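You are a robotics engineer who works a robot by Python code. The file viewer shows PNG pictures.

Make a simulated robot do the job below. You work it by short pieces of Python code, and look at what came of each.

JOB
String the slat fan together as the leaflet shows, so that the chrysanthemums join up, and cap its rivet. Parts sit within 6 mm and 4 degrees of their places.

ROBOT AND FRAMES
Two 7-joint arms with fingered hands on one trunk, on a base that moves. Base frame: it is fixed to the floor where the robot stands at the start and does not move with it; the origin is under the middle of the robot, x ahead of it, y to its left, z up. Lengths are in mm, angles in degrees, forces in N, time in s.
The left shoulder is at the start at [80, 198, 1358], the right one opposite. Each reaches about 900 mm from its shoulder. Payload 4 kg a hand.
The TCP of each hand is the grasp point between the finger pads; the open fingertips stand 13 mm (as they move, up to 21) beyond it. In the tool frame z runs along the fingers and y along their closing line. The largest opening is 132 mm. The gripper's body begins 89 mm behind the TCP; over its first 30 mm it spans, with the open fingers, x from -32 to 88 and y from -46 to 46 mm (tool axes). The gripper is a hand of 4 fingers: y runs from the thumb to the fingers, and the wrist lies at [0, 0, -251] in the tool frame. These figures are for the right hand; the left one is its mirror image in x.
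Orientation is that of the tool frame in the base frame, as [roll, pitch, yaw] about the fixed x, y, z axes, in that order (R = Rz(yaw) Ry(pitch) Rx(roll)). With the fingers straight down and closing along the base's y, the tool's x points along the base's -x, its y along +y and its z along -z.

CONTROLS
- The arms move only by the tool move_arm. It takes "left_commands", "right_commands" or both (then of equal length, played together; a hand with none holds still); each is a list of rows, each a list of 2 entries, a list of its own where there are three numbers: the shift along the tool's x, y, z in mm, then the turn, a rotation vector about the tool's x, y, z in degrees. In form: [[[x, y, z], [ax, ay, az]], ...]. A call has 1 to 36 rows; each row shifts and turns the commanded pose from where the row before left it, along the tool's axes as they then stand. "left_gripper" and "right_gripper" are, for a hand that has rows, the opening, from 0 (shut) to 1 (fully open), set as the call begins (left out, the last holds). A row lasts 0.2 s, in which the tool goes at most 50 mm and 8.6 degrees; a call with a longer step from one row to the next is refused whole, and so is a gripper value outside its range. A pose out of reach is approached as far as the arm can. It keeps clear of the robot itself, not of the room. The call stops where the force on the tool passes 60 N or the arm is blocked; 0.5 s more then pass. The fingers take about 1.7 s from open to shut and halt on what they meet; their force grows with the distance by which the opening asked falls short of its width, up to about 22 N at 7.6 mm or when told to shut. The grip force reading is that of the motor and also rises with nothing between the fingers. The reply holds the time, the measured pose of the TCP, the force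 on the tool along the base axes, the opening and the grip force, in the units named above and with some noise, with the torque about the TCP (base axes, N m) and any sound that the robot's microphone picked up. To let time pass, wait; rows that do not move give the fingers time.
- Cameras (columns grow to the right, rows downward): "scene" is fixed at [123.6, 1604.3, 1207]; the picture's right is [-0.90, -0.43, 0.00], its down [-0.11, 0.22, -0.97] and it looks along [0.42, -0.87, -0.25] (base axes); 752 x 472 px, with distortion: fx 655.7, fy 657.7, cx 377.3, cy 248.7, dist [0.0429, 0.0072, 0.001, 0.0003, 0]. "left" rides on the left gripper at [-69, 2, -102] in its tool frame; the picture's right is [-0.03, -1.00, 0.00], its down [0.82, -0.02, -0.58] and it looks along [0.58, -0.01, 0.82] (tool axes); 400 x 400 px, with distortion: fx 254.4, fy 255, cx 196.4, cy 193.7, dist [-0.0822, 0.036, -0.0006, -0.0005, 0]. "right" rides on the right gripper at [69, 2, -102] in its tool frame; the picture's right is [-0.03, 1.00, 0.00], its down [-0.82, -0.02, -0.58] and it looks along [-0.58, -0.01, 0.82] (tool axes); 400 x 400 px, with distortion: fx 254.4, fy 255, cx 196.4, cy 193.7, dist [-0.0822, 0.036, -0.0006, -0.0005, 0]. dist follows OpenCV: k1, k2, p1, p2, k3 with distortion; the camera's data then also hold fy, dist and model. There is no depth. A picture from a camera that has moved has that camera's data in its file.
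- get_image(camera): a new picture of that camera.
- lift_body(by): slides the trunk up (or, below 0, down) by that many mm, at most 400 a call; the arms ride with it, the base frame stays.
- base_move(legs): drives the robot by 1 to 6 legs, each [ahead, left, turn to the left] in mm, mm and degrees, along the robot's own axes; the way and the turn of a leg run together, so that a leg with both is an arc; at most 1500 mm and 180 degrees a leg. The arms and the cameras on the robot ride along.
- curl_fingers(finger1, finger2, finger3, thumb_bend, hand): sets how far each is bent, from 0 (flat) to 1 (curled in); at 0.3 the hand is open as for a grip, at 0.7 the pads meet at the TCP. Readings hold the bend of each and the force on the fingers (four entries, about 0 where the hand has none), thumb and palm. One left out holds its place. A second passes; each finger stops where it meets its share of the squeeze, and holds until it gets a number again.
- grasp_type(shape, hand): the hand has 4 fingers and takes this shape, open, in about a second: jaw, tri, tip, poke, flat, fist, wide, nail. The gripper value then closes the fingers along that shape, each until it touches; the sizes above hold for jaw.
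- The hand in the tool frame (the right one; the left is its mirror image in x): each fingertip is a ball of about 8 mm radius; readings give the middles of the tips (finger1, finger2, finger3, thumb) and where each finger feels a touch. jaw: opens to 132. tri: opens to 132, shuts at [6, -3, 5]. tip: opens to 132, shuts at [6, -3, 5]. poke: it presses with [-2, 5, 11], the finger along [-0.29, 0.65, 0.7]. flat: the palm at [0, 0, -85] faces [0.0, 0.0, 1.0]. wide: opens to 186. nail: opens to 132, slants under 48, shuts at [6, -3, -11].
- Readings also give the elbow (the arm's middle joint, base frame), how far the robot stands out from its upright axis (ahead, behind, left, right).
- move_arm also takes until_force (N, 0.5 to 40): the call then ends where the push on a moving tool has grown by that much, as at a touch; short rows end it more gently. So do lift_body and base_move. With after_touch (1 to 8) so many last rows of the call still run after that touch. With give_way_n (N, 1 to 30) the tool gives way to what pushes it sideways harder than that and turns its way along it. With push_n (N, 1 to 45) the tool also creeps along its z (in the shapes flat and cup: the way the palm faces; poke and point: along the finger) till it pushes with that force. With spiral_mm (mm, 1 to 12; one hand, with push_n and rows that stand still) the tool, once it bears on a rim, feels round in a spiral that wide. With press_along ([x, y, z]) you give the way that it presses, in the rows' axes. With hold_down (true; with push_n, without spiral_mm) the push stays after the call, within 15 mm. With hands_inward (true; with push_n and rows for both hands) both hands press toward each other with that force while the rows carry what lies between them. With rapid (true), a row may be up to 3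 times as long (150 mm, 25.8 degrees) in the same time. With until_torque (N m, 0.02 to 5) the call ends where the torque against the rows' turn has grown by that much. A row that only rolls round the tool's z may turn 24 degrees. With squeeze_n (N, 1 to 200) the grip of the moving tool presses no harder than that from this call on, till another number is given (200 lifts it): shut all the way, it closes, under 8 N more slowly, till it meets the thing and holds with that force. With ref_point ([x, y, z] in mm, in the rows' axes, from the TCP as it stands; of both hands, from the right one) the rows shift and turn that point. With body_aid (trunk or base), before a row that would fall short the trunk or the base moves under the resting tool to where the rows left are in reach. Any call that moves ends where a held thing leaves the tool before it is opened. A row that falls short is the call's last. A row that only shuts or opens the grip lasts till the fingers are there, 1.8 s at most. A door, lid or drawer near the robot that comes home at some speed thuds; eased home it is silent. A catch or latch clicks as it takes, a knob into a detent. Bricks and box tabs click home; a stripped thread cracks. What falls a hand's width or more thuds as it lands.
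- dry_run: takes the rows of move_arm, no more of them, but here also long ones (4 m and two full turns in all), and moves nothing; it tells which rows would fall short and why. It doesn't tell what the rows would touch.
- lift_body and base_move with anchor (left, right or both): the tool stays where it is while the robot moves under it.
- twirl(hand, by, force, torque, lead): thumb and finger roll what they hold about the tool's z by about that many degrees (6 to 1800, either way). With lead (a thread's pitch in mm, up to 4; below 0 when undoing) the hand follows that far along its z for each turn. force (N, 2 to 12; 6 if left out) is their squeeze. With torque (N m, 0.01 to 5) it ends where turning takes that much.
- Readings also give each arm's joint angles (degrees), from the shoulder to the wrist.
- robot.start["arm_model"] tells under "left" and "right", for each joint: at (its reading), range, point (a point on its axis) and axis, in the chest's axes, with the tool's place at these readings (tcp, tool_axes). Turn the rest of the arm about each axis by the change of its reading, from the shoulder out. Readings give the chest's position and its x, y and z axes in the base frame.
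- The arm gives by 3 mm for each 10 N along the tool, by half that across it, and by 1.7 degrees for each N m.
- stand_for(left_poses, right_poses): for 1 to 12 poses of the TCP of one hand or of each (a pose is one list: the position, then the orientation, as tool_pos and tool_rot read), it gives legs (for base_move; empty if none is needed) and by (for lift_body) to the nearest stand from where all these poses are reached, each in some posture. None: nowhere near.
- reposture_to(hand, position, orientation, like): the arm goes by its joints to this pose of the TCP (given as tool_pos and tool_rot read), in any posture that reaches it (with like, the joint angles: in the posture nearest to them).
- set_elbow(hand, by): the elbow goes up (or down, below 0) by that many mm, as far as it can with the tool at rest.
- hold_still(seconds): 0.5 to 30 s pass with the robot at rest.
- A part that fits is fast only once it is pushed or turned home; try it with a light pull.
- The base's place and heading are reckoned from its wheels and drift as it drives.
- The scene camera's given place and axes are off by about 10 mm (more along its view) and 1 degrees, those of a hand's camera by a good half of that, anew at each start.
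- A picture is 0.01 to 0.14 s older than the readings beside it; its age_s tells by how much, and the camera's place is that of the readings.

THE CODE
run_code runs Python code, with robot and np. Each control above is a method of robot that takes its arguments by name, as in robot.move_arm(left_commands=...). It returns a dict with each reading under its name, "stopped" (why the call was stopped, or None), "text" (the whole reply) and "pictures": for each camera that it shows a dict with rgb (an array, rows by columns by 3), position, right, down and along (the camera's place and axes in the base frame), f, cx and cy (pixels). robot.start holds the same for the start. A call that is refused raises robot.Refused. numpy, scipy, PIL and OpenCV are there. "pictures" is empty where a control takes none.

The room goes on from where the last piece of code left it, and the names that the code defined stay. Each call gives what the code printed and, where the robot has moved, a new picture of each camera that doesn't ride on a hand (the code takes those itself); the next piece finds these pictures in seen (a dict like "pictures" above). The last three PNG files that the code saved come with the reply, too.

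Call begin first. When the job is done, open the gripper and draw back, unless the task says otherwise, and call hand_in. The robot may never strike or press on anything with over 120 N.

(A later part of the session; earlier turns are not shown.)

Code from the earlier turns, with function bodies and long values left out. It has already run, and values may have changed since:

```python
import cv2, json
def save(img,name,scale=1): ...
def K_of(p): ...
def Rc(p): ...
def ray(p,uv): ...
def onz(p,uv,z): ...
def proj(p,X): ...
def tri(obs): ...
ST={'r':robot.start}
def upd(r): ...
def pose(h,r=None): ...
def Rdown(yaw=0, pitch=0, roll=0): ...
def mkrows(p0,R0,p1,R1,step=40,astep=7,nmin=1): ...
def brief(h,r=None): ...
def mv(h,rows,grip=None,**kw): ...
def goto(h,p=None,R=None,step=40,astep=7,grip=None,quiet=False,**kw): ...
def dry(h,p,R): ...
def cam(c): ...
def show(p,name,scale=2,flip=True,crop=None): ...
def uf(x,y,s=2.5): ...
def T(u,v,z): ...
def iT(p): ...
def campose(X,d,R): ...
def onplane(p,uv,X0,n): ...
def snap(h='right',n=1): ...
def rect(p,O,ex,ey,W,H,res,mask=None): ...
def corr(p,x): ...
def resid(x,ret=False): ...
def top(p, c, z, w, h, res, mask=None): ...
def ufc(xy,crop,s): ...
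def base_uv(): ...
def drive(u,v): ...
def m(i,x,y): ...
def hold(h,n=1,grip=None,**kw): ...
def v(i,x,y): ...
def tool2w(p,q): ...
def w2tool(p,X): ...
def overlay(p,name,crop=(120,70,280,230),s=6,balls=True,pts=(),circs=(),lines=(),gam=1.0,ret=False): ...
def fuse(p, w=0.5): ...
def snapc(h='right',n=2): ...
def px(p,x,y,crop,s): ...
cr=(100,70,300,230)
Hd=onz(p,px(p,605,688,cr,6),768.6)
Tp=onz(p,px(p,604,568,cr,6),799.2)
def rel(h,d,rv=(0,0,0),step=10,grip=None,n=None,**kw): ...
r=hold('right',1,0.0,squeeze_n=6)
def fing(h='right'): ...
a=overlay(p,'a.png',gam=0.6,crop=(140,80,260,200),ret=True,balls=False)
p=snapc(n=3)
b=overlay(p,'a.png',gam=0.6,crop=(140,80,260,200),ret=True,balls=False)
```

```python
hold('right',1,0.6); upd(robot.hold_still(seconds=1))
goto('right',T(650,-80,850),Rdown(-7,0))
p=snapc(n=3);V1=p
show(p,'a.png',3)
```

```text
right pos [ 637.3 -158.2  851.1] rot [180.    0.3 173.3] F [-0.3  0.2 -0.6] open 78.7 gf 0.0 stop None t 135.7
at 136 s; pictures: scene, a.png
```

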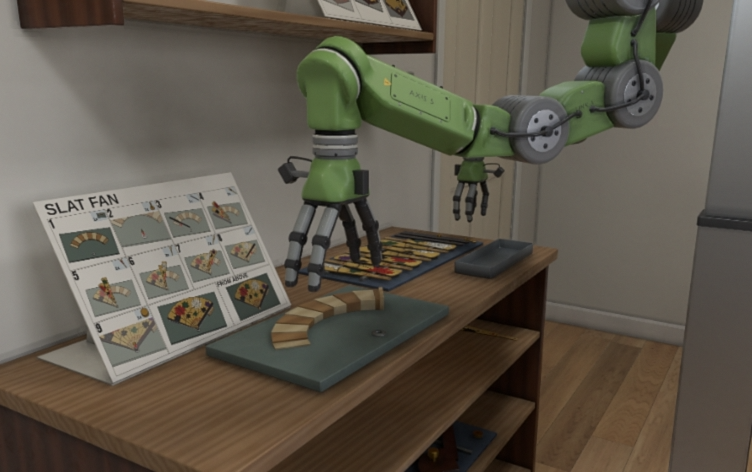

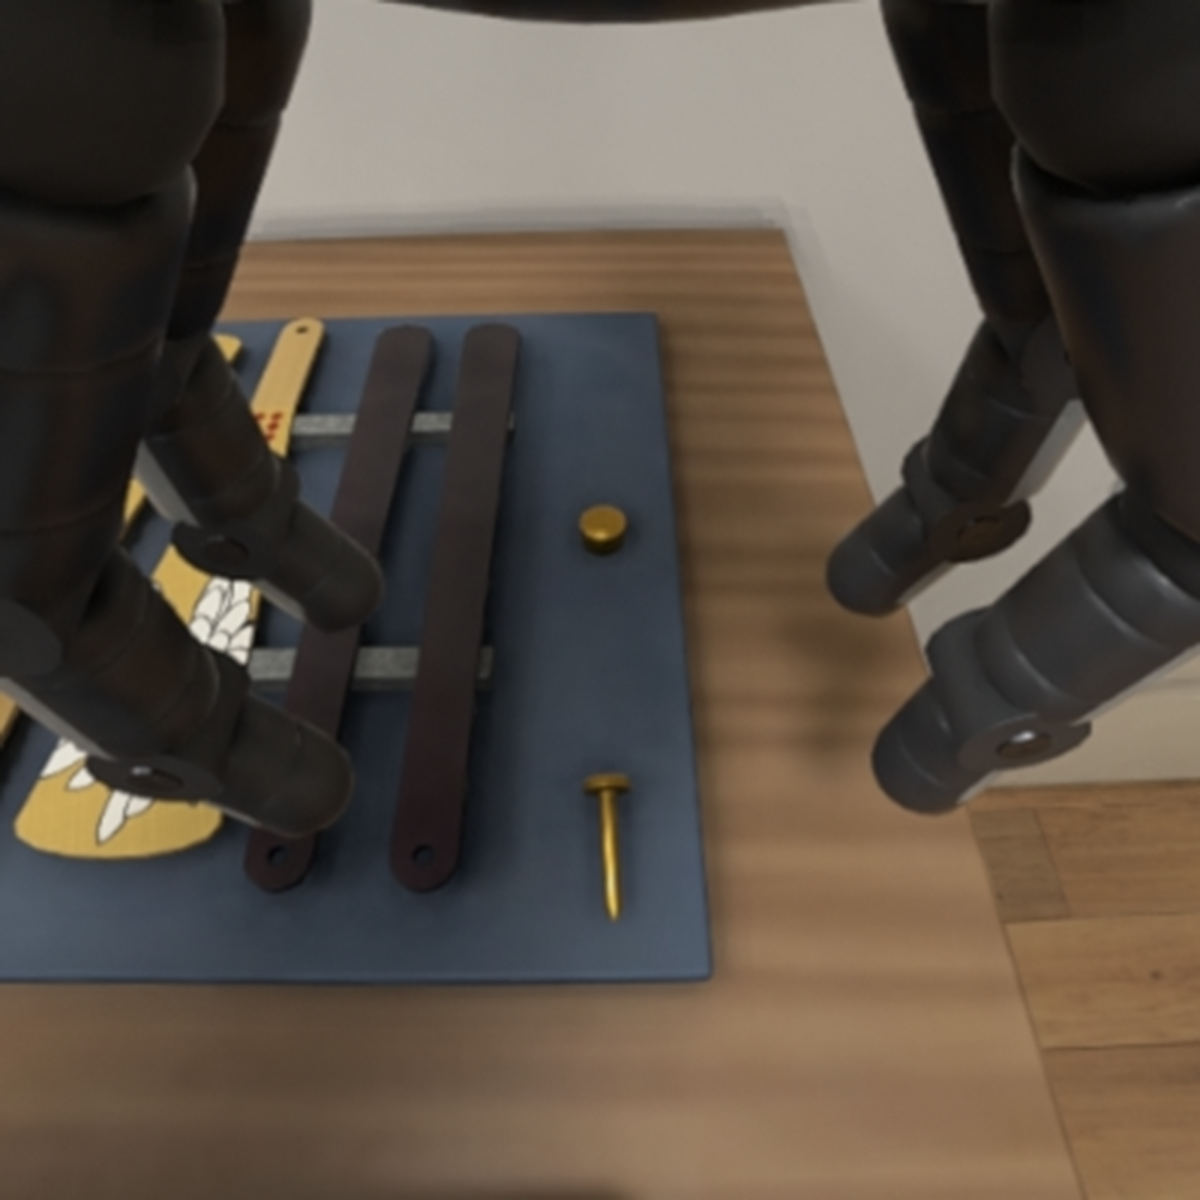

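```python
goto('right',T(600,-40,900),Rdown(-7,0),quiet=True)
goto('right',T(550,270,860),Rdown(-7,0))
upd(robot.grasp_type(shape='nail',hand='right'))
hold('right',1,0.12); upd(robot.hold_still(seconds=1.5)); fing()
goto('right',T(550,270,785),Rdown(-7,0),step=20)
r=rel('right',[0,0,35],step=1,until_force=2.5)
brief('right');fing()
p=snapc(n=2);brief('right');fing();print(ST['r']['right_mean force'])
overlay(p,'a.png',gam=0.6,crop=(80,70,320,260),s=5)
```

```text
right pos [579.8 199.9 861.7] rot [179.8  -0.1 172.6] F [-0.1  0.  -0.2] open 78.9 gf 0.0 stop None t 140.2
shape nail open 15.2 bend [0.71, 0.71, 0.71, 0.55] tips [[18.0, 15.7, -11.7], [-18.5, 16.6, -10.9], [-18.3, -16.4, -11.5], [17.4, -15.8, -11.2]] ff [0.0, 0.0, 0.0, 0.0, 0.0, 0.0] gf 0.0 touch None
right pos [579.4 202.4 781.3] rot [180.   -0.4 173.1] F [ 0.9  0.7 -0.1] open 15.2 gf 0.1 stop None t 146.6
right pos [578.5 201.7 757.4] rot [180.   -0.3 173.1] F [ 0.4 -0.4 -0.2] open 15.2 gf 0.0 stop stopped in row 29 (right hand): the force on the tool changed by as much as was asked; the commanded pose now lies on the row's line, as far along as the tool got t 152.9
shape nail open 15.2 bend [0.71, 0.71, 0.71, 0.55] tips [[18.0, 15.7, -11.7], [-18.5, 16.6, -10.9], [-18.3, -16.4, -11.5], [17.4, -15.8, -11.2]] ff [0.0, 0.0, 0.0, 0.0, 0.0, 0.0] gf 0.0 touch None
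right pos [578.4 201.9 757.2] rot [180.   -0.3 173.1] F [0.5 0.  0.5] open 15.2 gf 0.1 stop None t 153.4
shape nail open 15.2 bend [0.71, 0.71, 0.71, 0.55] tips [[18.0, 15.7, -11.7], [-18.5, 16.6, -10.9], [-18.3, -16.4, -11.5], [17.4, -15.8, -11.2]] ff [0.3, 0.1, 0.0, 0.1, 0.3, 0.1] gf 0.1 touch [None, None, None, [18.5, -15.8, -3.6]]
[-0.01, -0.11, 0.19]
at 153 s; pictures: scene, a.png
```

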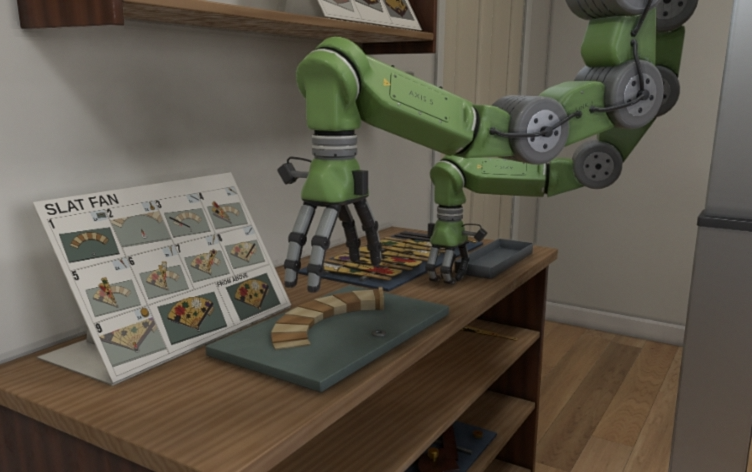

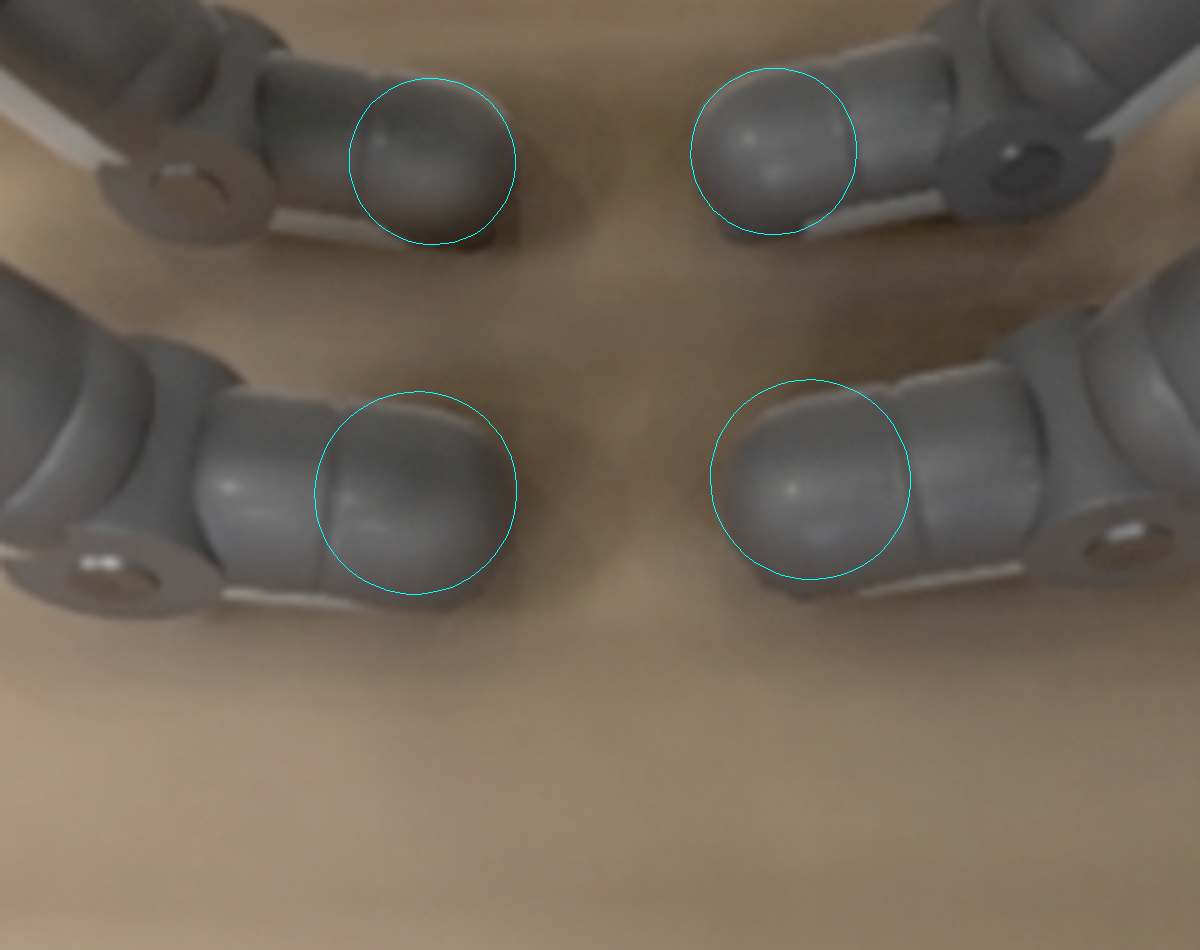

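```python
for i in range(2):
    rel('right',[0,0,1.0]); upd(robot.hold_still(seconds=0.7)); brief('right');fing();print(ST['r']['right_mean force'])
p=snapc(n=3)
overlay(p,'a.png',gam=0.5,crop=(140,120,260,250),s=9,balls=False)
rel('right',[0,0,-60],step=15)
```

```text
right pos [578.6 202.1 756.9] rot [180.   -0.3 173.1] F [-1.1 -1.6  2.5] open 16.5 gf 0.0 stop None t 154.5
shape nail open 16.5 bend [0.71, 0.71, 0.71, 0.55] tips [[18.0, 15.7, -11.7], [-18.5, 16.6, -10.9], [-18.3, -16.4, -11.5], [17.4, -15.8, -11.2]] ff [0.3, 0.8, 0.9, 0.1, 1.4, 0.0] gf 0.0 touch [[18.5, 16.1, -3.0], [-18.5, 16.2, -3.4], [-17.9, -15.7, -3.0], [17.7, -16.5, -2.9]]
[-0.51, -0.5, 3.51]
right pos [578.7 202.2 757. ] rot [179.8   0.1 173.1] F [ 0.3 -0.5  4.4] open 16.0 gf 0.0 stop None t 155.7
shape nail open 16.0 bend [0.71, 0.71, 0.71, 0.55] tips [[18.0, 15.7, -11.7], [-18.5, 16.6, -10.9], [-18.2, -16.3, -11.0], [17.4, -15.8, -11.2]] ff [0.2, 2.0, 1.3, 0.1, 1.6, 0.0] gf 0.0 touch [None, [-18.4, 15.1, -3.7], [-17.9, -16.1, -2.4], [18.8, -16.0, -3.0]]
[0.22, -0.25, 5.37]
at 157 s; pictures: scene, a.png
```

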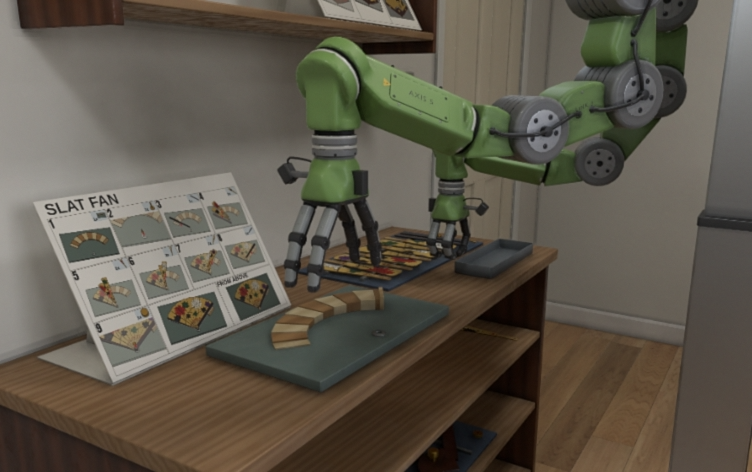

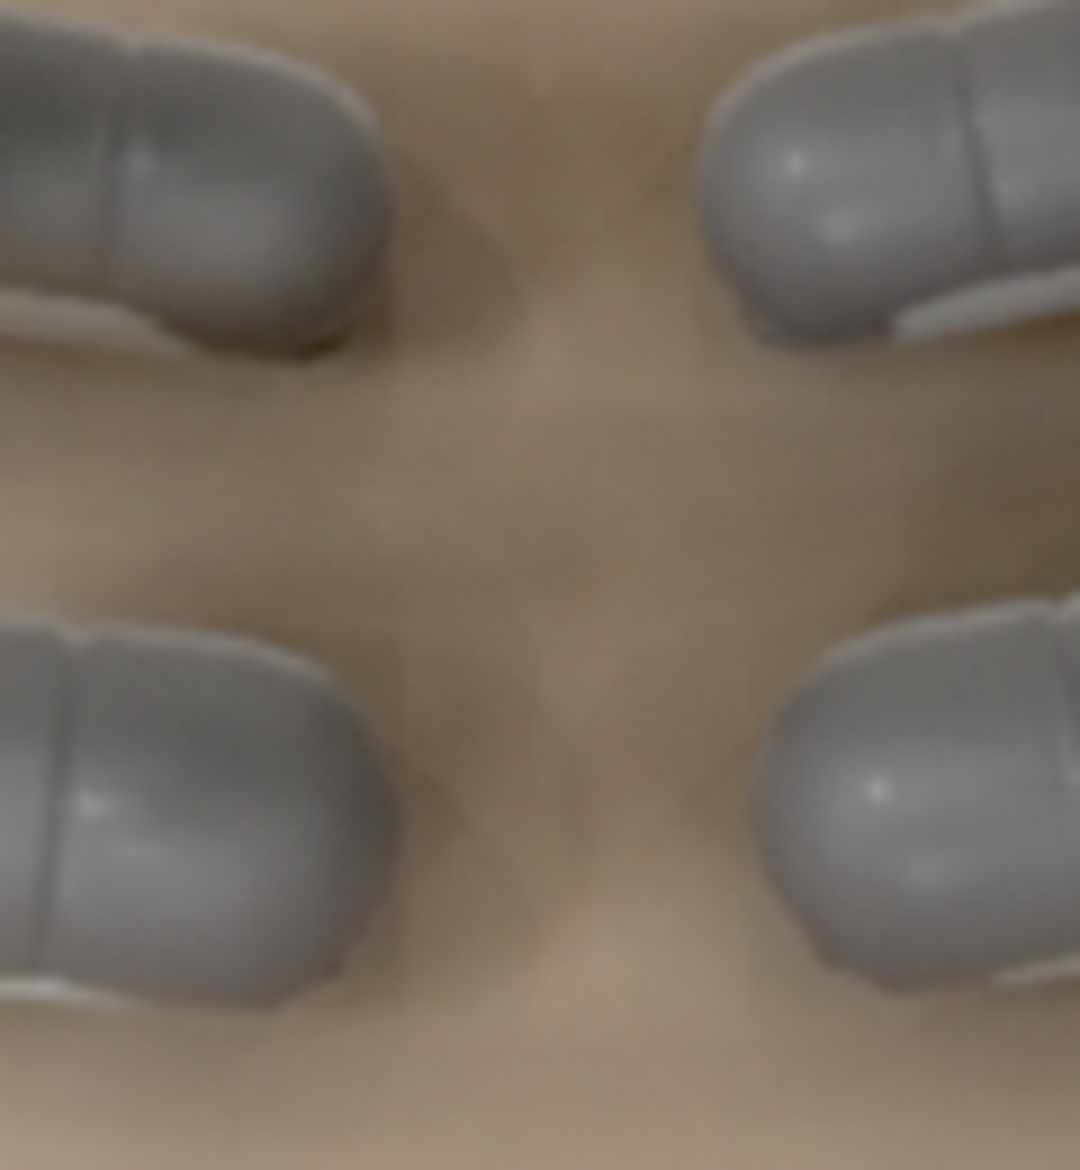

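```python
upd(robot.grasp_type(shape='jaw',hand='right'))
hold('right',1,21/132); upd(robot.hold_still(seconds=1.5)); fing()
goto('right',T(550,270,782),Rdown(-7,0),step=15)
for i in range(12):
    rel('right',[0,0,1.0]); r=upd(robot.hold_still(seconds=0.5)); ff=np.array(r['right_finger forces'])
    print(r['right_tool_pos'],ff,r['right_mean force'],r.get('right_touch'))
    if ff.sum()>3: break
fing()
rel('right',[0,0,-80],step=15)
```

```text
shape jaw open 20.4 bend [0.64, 0.64, 0.64, 0.64] tips [[17.2, 17.4, 4.8], [-18.5, 17.6, 5.2], [-17.5, -18.3, 5.0], [17.9, -19.7, 6.5]] ff [0.0, 0.0, 0.0, 0.0, 0.0, 0.1] gf 0.1 touch None
right pos [580.1 202.1 781.3] rot [179.9  -0.1 173. ] F [-0.3 -0.5  0.1] open 20.4 gf 0.0 stop None t 163.4
[577.8, 201.4, 780.5] [0.  0.  0.  0.  0.1 0.1] [-0.48, -0.49, 0.0] None
[578.2, 200.8, 780.0] [0.  0.1 0.  0.  0.  0. ] [-0.12, -0.05, 0.09] None
[577.9, 200.1, 779.9] [0.  0.1 0.  0.  0.1 0. ] [-0.06, 0.15, 0.29] None
[578.4, 201.8, 778.2] [0.1 0.1 0.1 0.  0.1 0. ] [-0.33, -0.21, 0.5] None
[578.9, 199.1, 776.0] [0.  0.  0.  0.1 0.1 0. ] [0.02, 0.11, -0.18] None
[579.1, 200.1, 776.1] [0.1 0.  0.  0.  0.  0.1] [0.01, 0.2, -0.17] None
[579.7, 201.2, 775.8] [0.  0.1 0.  0.  0.  0. ] [0.02, 0.23, 0.05] None
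[578.8, 201.1, 774.5] [0.  0.4 0.1 0.  0.1 0.1] [-0.26, -0.26, 0.98] [None, [-17.6, 15.9, 13.9], None, None]
[579.2, 200.8, 775.1] [0.1 2.6 1.8 0.  0.  0. ] [-0.73, -0.1, 4.76] [None, [-17.9, 16.3, 14.9], [-18.1, -16.6, 15.5], None]
shape jaw open 20.5 bend [0.64, 0.64, 0.64, 0.64] tips [[17.2, 17.4, 4.8], [-18.5, 17.6, 5.2], [-17.5, -18.3, 5.0], [18.3, -19.4, 5.9]] ff [0.1, 2.6, 1.8, 0.0, 0.0, 0.0] gf 0.0 touch [None, [-17.9, 16.3, 14.9], [-18.1, -16.6, 15.5], None]
at 174 s; pictures: scene
```

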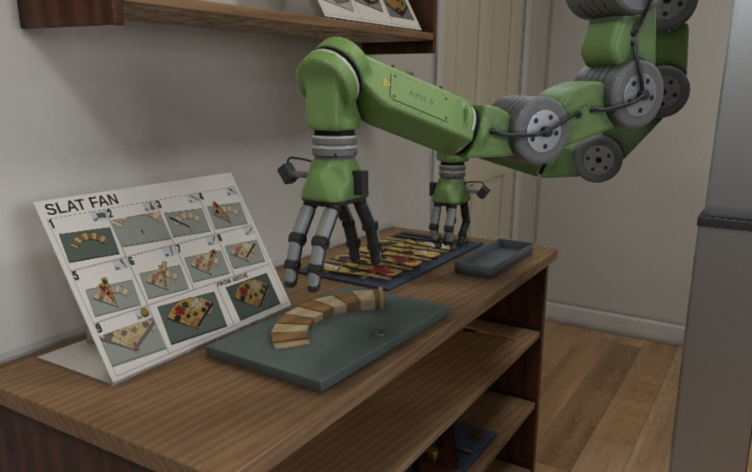

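```python
ZMAT,ZRAIL=766.7,774.7
upd(robot.grasp_type(shape='nail',hand='right'))
hold('right',1,19/132); upd(robot.hold_still(seconds=1.5)); fing()
goto('right',T(620,100,870),Rdown(-7,0),quiet=True)
R=Rdown(-7.55,0)
goto('right',T(641.7+37,-38.4,850),R,quiet=True)
goto('right',T(641.7+37,-38.4,795),R,step=15)
p=snapc(n=3)
def tview(p,z,x0=-40,x1=75,yw=45,res=0.1,gam=0.6,grid=True,ret=False,name='a.png'):
    # top view in the tool's horizontal axes at world height z; up = -x tool, left = +y tool
    ex=p['tR'].apply([1,0,0]);ex[2]=0;ex/=np.linalg.norm(ex);ey=np.array([ex[1],-ex[0],0])
    o=p['tp']+p['tR'].apply([0,0,1])*(z-p['tp'][2])/p['tR'].apply([0,0,1])[2]
    im=rect(p,o+ex*x0+ey*yw,-ey,ex,int(2*yw/res),int((x1-x0)/res),res)
    im=np.ascontiguousarray((255*(im/255.)**gam).astype(np.uint8))
    if grid:
        for x in range(int(np.ceil(x0/10))*10,x1,10):
            for y in range(-int(yw/10)*10,yw+1,10):
                cv2.drawMarker(im,(int(round((yw-y)/res)),int(round((x-x0)/res))),(255,0,0) if (x==0 or y==0) else (0,255,0),cv2.MARKER_CROSS,7,1)
            cv2.putText(im,str(x),(2,int((x-x0)/res)+4),0,0.45,(255,255,0),1)
    if ret: return im
    save(im,name)
tview(p,777.7)
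print(iT(p['tp']))
```

```text
shape nail open 18.1 bend [0.7, 0.7, 0.7, 0.54] tips [[18.0, 17.3, -11.6], [-17.2, 18.2, -10.7], [-17.9, -18.1, -11.0], [17.1, -18.1, -10.0]] ff [0.0, 0.0, 0.0, 0.1, 0.0, 0.0] gf 0.1 touch None
right pos [ 668.8 -118.6  796.3] rot [-179.9    0.2  172.2] F [-0.4  0.1 -0.4] open 18.1 gf 0.0 stop None t 184.3
[678.61 -36.76 796.19]
at 185 s; pictures: scene, a.png
```

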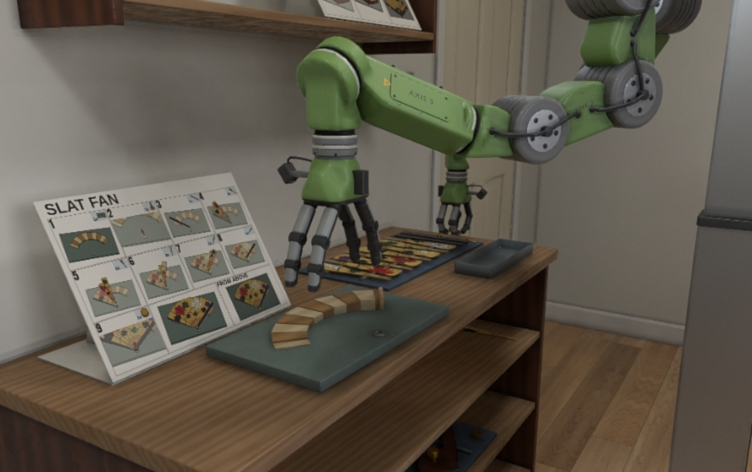

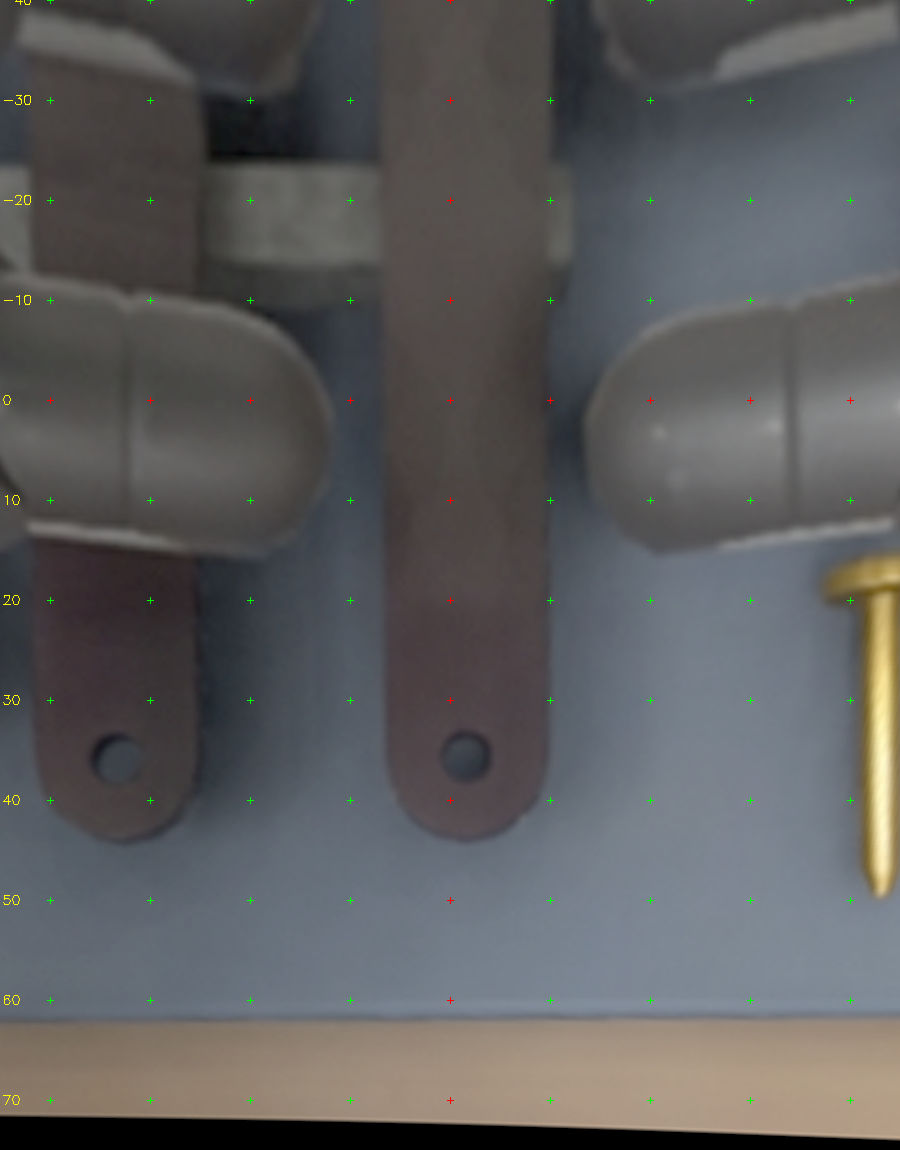

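```python
def ffs(r=None): return np.array((r or ST['r'])['right_finger forces'])
def touchdown(maxd,step=0.7,thr=0.45,verbose=True):
    for i in range(int(maxd/step)+1):
        r=rel('right',[0,0,step]); ff=ffs()
        if ff.max()>0.3: r=upd(robot.hold_still(seconds=0.5)); ff=ffs()
        if verbose: print(i,r['right_tool_pos'],ff,r.get('right_touch'))
        if ff.max()>thr: return True
    return False
rel('right',[-14.5,-1.1,0]); rel('right',[0,0,20],step=5)
touchdown(6)
p=snapc(n=3);print(iT(p['tp']));fing()
tview(p,777.7)
```

```text
0 [681.9, -121.9, 775.4] [0.  0.2 0.  0.  0.  0. ] None
1 [682.1, -121.7, 774.9] [0.5 1.3 0.  0.  0.  0.1] [[18.7, 24.6, -5.5], [-18.6, 24.2, -4.8], None, None]
[691.79 -37.54 774.86]
shape nail open 18.1 bend [0.7, 0.7, 0.7, 0.54] tips [[18.0, 17.3, -11.6], [-17.9, 17.2, -11.0], [-17.9, -18.1, -11.0], [18.3, -16.9, -10.0]] ff [0.5, 1.4, 0.0, 0.1, 0.0, 0.0] gf 0.1 touch [[18.6, 25.0, -4.8], [-18.1, 24.8, -5.0], None, None]
at 189 s; pictures: scene, a.png
```

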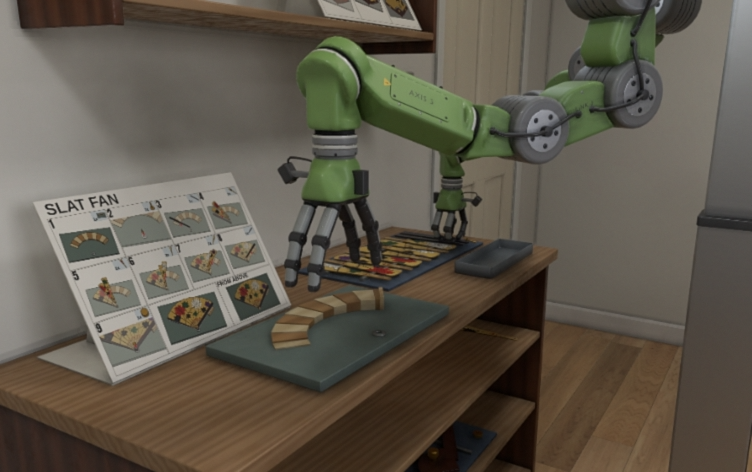

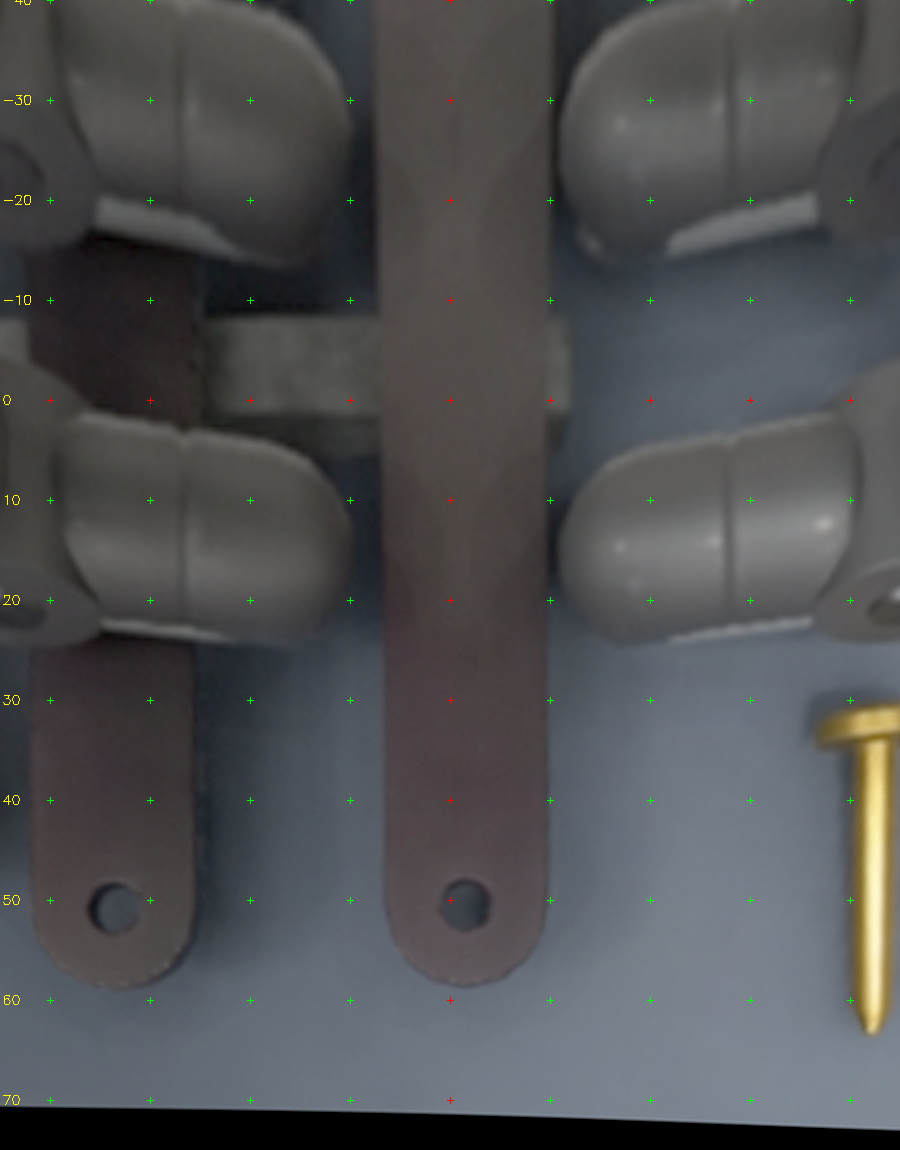

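```python
rel('right',[0,-1.0,0])
r=hold('right',1,0.0,squeeze_n=4); fing()
p=snapc(n=3);print(iT(p['tp']));fing()
tview(p,779.8,x0=-40,x1=70)
```

```text
shape nail open 11.9 bend [0.72, 0.72, 0.72, 0.57] tips [[17.6, 12.2, -11.6], [-18.6, 14.4, -10.7], [-17.5, -14.2, -11.5], [17.7, -14.3, -11.4]] ff [2.8, 3.6, 3.8, 0.0, 2.0, 0.1] gf 3.4 touch [[17.0, 8.2, -4.5], [-22.6, 7.9, -5.2], [-21.2, -9.1, -4.6], [19.6, -8.3, -5.0]]
[692.12 -38.43 773.35]
shape nail open 11.9 bend [0.72, 0.72, 0.72, 0.57] tips [[17.6, 12.2, -11.6], [-18.6, 14.4, -10.7], [-17.5, -14.2, -11.5], [17.7, -14.3, -11.4]] ff [2.7, 3.4, 3.6, 0.1, 2.1, 0.0] gf 4.2 touch [[17.3, 8.6, -5.1], [-22.1, 9.0, -4.2], [-21.4, -8.5, -4.0], [20.6, -8.2, -5.1]]
at 191 s; pictures: scene, a.png
```

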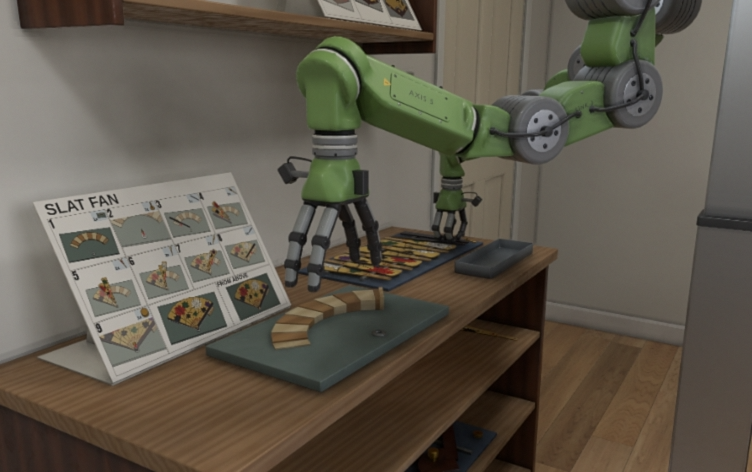

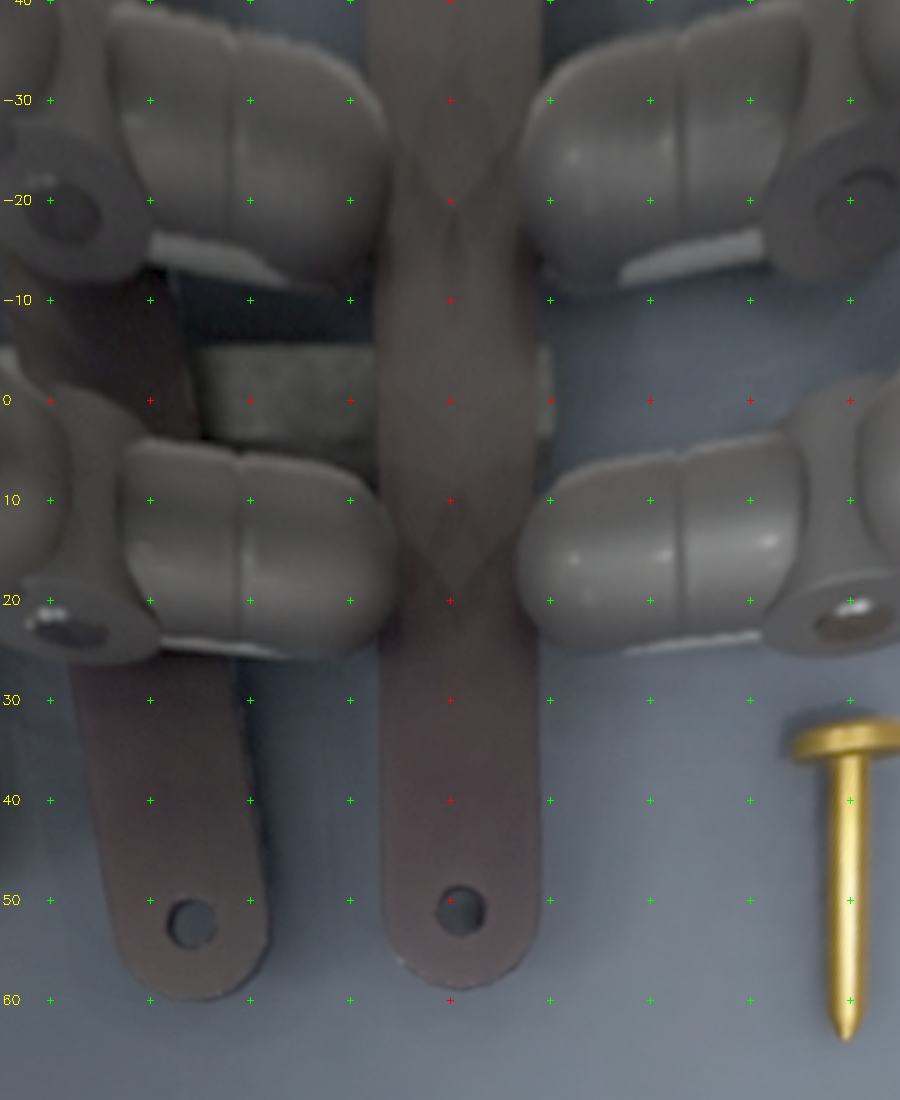

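```python
def ttool(p,zt,x0=-60,x1=70,yw=20,res=0.1,gam=0.6):
    # rectified view on the plane z=zt of the tool frame
    R=p['tR'];im=rect(p,tool2w(p,[x0,yw,zt]),R.apply([0,-1,0]),R.apply([1,0,0]),int(2*yw/res),int((x1-x0)/res),res)
    return np.ascontiguousarray((255*(im/255.)**gam).astype(np.uint8))
rel('right',[0,0,-10],step=4)
ims=[];PP=[]
for i in range(4):
    p=snapc(n=2);PP.append(p);fing();print(ST['r']['time'])
    ims.append(p['rgb'][::-1,::-1][60:400,150:250])
    if ffs().max()<0.5: break
    upd(robot.hold_still(seconds=6))
save(np.hstack(ims),'a.png',3.5)
```

```text
shape nail open 11.9 bend [0.72, 0.72, 0.72, 0.57] tips [[17.6, 12.2, -11.6], [-18.6, 14.4, -10.7], [-17.5, -14.2, -11.5], [17.7, -14.3, -11.4]] ff [2.8, 3.0, 3.5, 0.1, 2.1, 0.0] gf 3.9 touch [[16.7, 8.3, -4.8], [-22.2, 8.3, -4.4], [-20.6, -8.7, -4.5], [20.1, -8.5, -4.6]]
192.8
shape nail open 11.9 bend [0.72, 0.72, 0.72, 0.57] tips [[17.6, 12.2, -11.6], [-18.6, 14.4, -10.7], [-17.5, -14.2, -11.5], [17.7, -14.3, -11.4]] ff [2.7, 3.0, 3.5, 0.0, 2.2, 0.1] gf 3.6 touch [[16.5, 8.0, -4.9], [-21.7, 8.2, -3.9], [-21.1, -9.2, -3.7], [20.7, -8.3, -5.7]]
199.3
shape nail open 11.6 bend [0.72, 0.72, 0.72, 0.57] tips [[17.6, 12.2, -11.6], [-18.0, 12.6, -10.5], [-17.5, -14.2, -11.5], [17.7, -14.3, -11.4]] ff [1.9, 2.7, 3.5, 0.1, 1.4, 0.0] gf 3.9 touch [[16.1, 7.1, -3.5], [-22.6, 7.7, -3.9], [-21.3, -8.9, -3.5], [20.4, -9.0, -5.1]]
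205.8
shape nail open 11.6 bend [0.72, 0.72, 0.72, 0.57] tips [[17.6, 12.2, -11.6], [-18.0, 12.6, -10.5], [-17.5, -14.2, -11.5], [17.7, -14.3, -11.4]] ff [2.5, 3.0, 3.3, 0.0, 2.2, 0.1] gf 4.1 touch [[16.4, 7.5, -3.4], [-22.4, 7.9, -4.4], [-20.5, -9.2, -3.3], [19.5, -9.3, -4.0]]
212.3
at 218 s; pictures: scene, a.png
```

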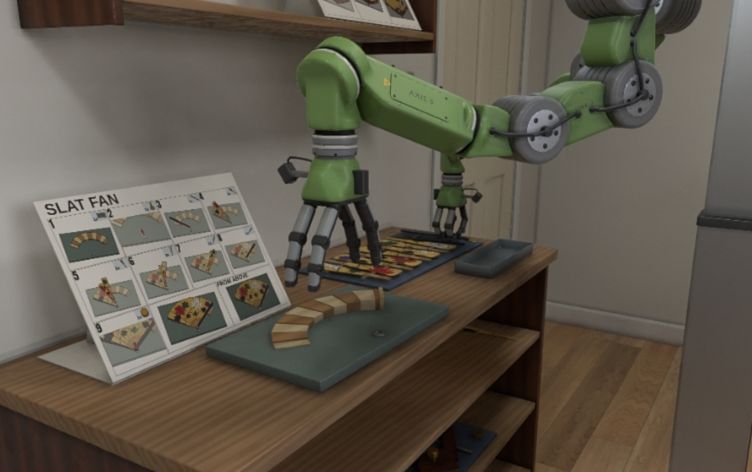

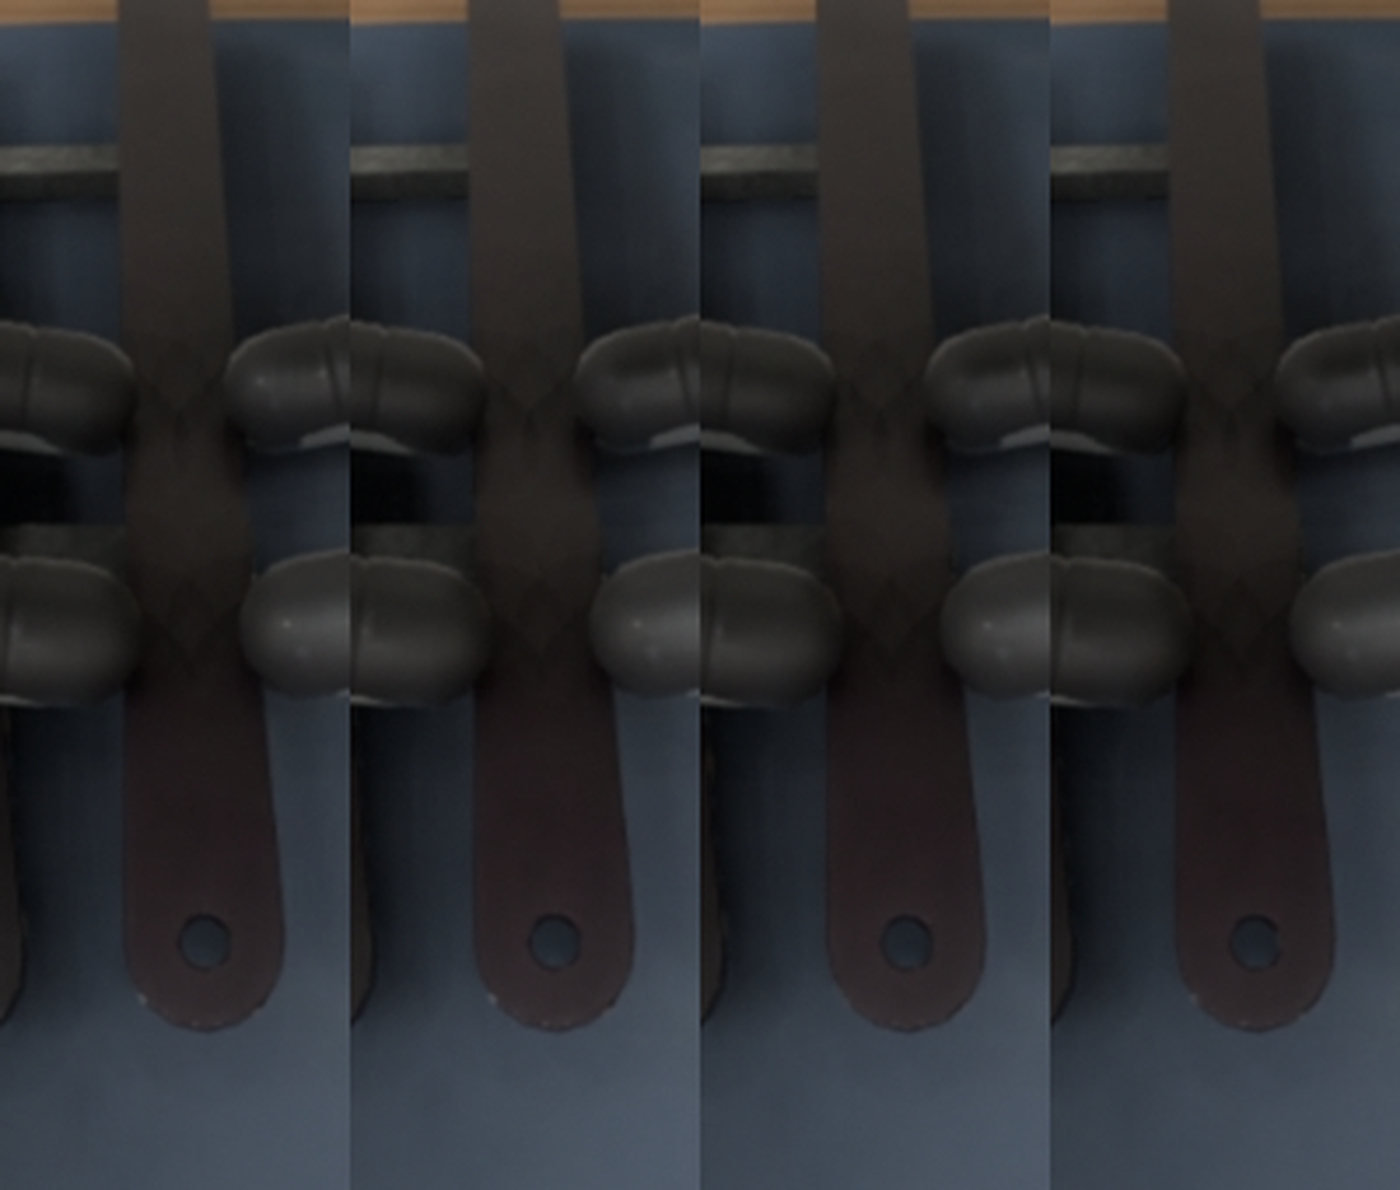

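```python
p=snapc(n=2); show(p,'b.png',2.5)
rel('right',[-28,0.5,0],step=8)
rel('right',[0,0,9],step=3)
p=snapc(n=2);print(iT(p['tp']));fing()
show(p,'a.png',2.5)
```

```text
[706.69 -37.74 779.64]
shape nail open 10.8 bend [0.73, 0.72, 0.72, 0.57] tips [[19.0, 11.8, -11.9], [-17.6, 12.8, -10.9], [-17.7, -13.1, -11.6], [18.1, -13.0, -11.1]] ff [1.5, 2.1, 2.3, 0.0, 1.5, 0.0] gf 3.7 touch [[18.7, 6.0, -5.1], [-19.2, 7.0, -4.4], [-18.6, -9.0, -4.0], [19.6, -9.1, -3.4]]
at 221 s; pictures: scene, b.png, a.png
```

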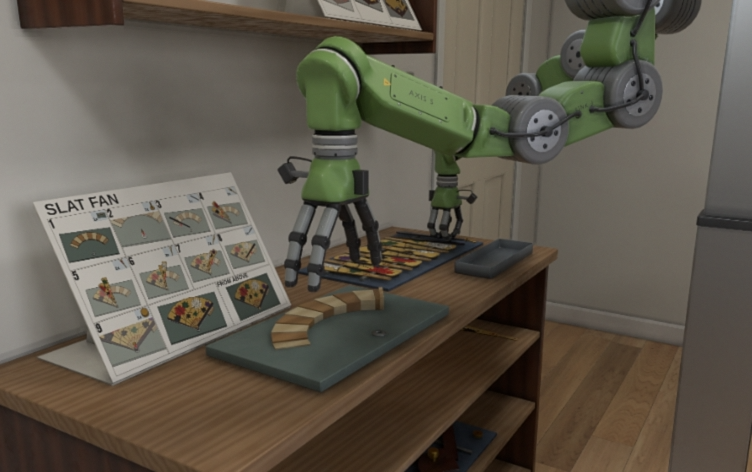

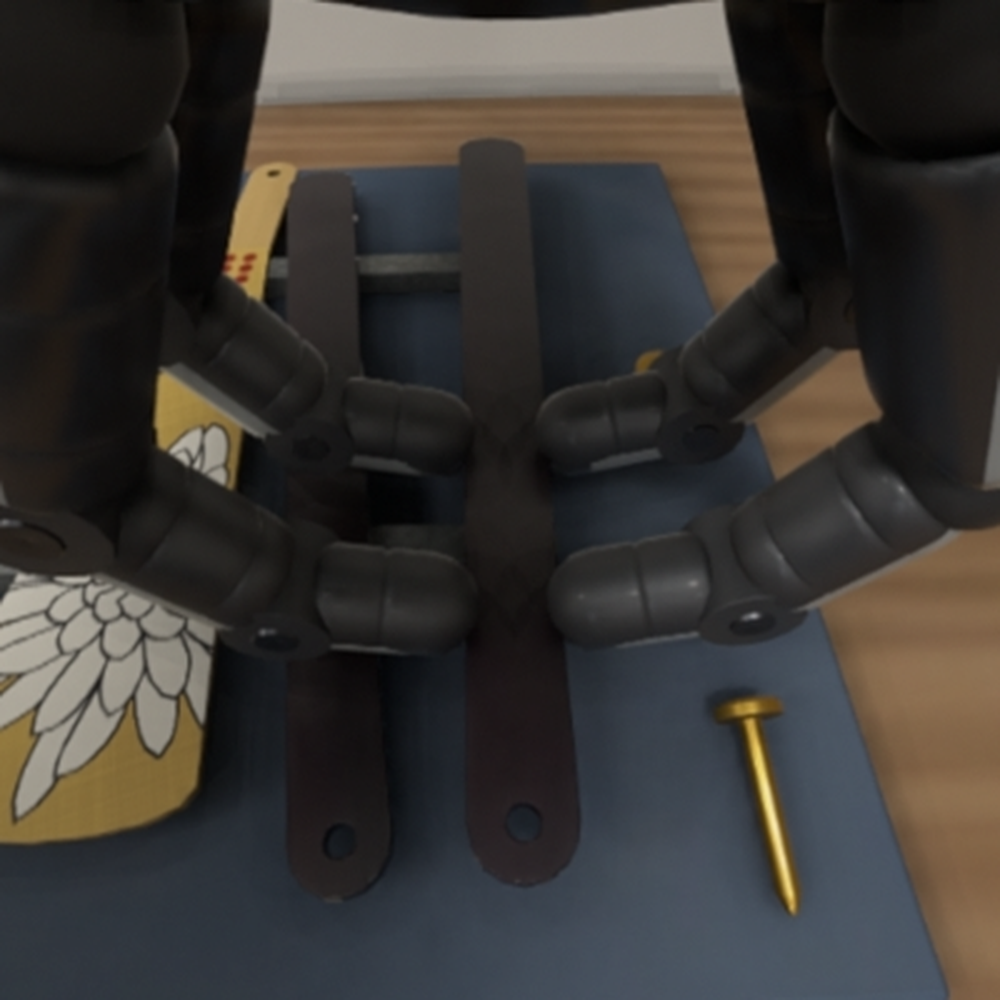

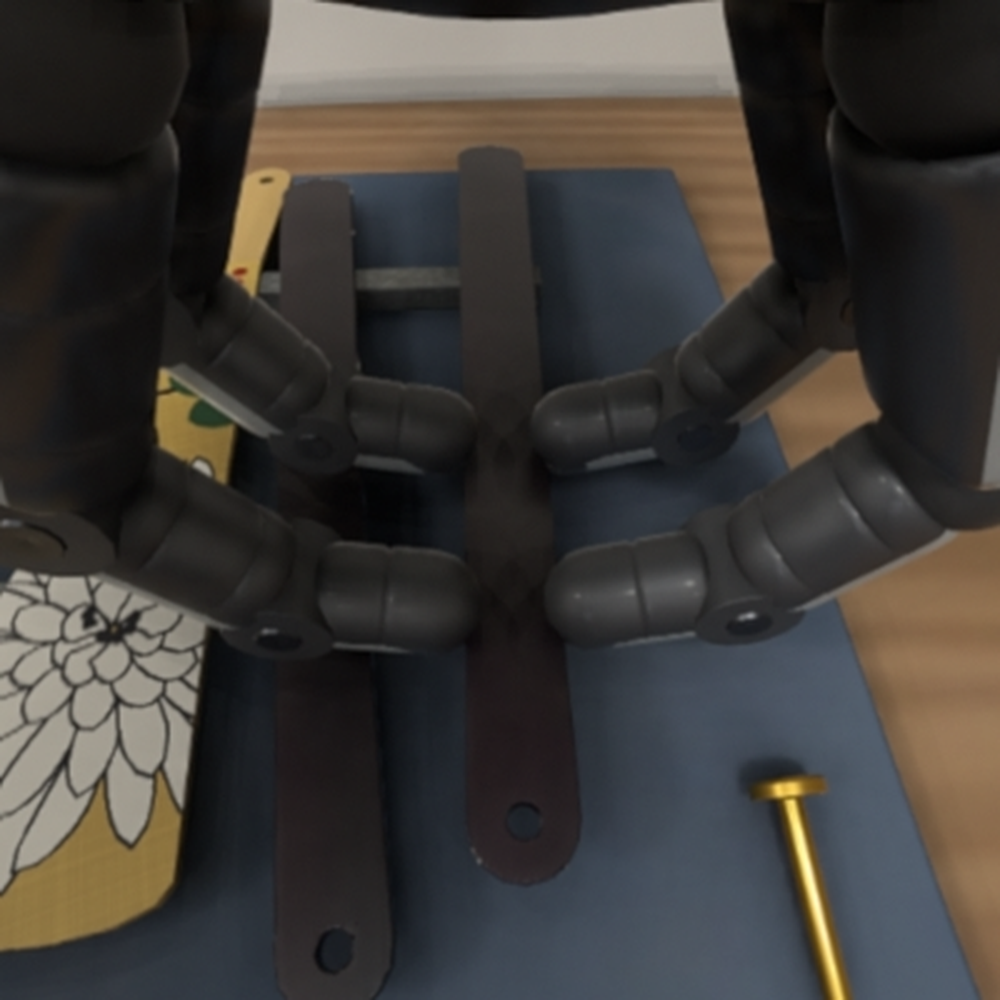

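```python
def mv(h,rows,grip=None,**kw):
    a={h+'_commands':rows}
    if grip is not None: a[h+'_gripper']=grip
    r=upd(robot.move_arm(**a,**kw))
    if r['stopped']: print('  STOP:',r['stopped'])
    for k in r:
        if 'sound' in k or 'heard' in k or 'short' in k: print('  ',k,r[k])
    return r
print(ST['r']['text'][-1100:])
r=rel('right',[-13,0,0],step=5)
print(r['text'][-1100:])
print(iT(pose('right')[0]))
```

```text
ft_fingertips: [[-18.0, 74.0, 5.8], [18.0, 73.4, 4.8], [18.4, -73.2, 5.0], [-17.6, -74.4, 5.7]]
left_joint angles: [55.3, -7.7, 69.2, 49.1, 56.4, -143.3, 91.0]
left_elbow: [330.6, 615.9, 1140.0]
right_tool_pos: [697.1, -123.2, 779.3]
right_tool_rot: [-179.9, 0.2, 172.2]
right_wrist_force: [-0.3, 0.5, 1.2]
right_mean force: [0.41, -0.16, 0.18]
right_torque: [0.03, 0.0, -0.01]
right_opening: 10.8
right_gripper_force: 3.7
right_shape: nail
right_bend: [0.73, 0.72, 0.72, 0.57]
right_finger forces: [1.5, 2.1, 2.3, 0.0, 1.5, 0.0]
right_fingertips: [[19.0, 11.8, -11.9], [-17.6, 12.8, -10.9], [-17.7, -13.1, -11.6], [18.1, -13.0, -11.1]]
right_touch: [[18.7, 6.0, -5.1], [-19.2, 7.0, -4.4], [-18.6, -9.0, -4.0], [19.6, -9.1, -3.4]]
right_joint angles: [18.4, 57.0, -8.1, 18.9, 157.4, 79.9, 49.6]
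right_elbow: [452.2, -7.6, 1180.5]
trunk travel left (down, up): [-766.0, 74.0]
robot x, y, heading: [135.3, 321.4, -7.0]
stands out: [674.0, 275.0, 644.0, 441.0]
chest position: [137.2, 322.7, 1356.4]
chest axes: [[0.9925, -0.1222, -0.0025], [0.1222, 0.9925, -0.0003], [0.0026, 0.0, 1.0]]
stops so far: 1
.3, -7.7, 69.2, 49.1, 56.4, -143.3, 91.0]
left_elbow: [330.6, 615.9, 1140.0]
right_tool_pos: [697.2, -123.3, 779.3]
right_tool_rot: [-179.9, 0.2, 172.2]
right_wrist_force: [0.8, 0.9, 1.0]
right_torque: [-0.01, -0.03, 0.02]
right_opening: 7.2
right_gripper_force: 3.8
right_shape: nail
right_bend: [0.72, 0.75, 0.75, 0.57]
right_finger forces: [3.2, 0.0, 0.0, 0.0, 3.1, 0.0]
right_fingertips: [[17.7, 12.0, -10.1], [-17.9, 8.2, -12.1], [-18.0, -8.0, -13.7], [18.1, -13.0, -11.1]]
right_touch: [[17.8, 7.9, -2.9], -, -, [17.0, -8.4, -3.4]]
right_joint angles: [18.4, 57.0, -8.1, 18.9, 157.4, 79.9, 49.6]
right_elbow: [452.2, -7.6, 1180.5]
right hand out of reach, approached as far as the arm can: row 1 (row 1: the arm is stretched; short by 4.0 mm and 0.0 degrees)
right joints allow a turn about the tool's z of: [120.0, -220.0]
trunk travel left (down, up): [-766.0, 74.0]
robot x, y, heading: [135.3, 321.4, -7.0]
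stands out: [674.0, 275.0, 644.0, 440.0]
chest position: [137.2, 322.8, 1356.4]
chest axes: [[0.9925, -0.1222, -0.0025], [0.1222, 0.9925, -0.0003], [0.0026, 0.0, 1.0]]
stops so far: 1
[707.03 -37.41 779.3 ]
at 222 s; pictures: scene
```

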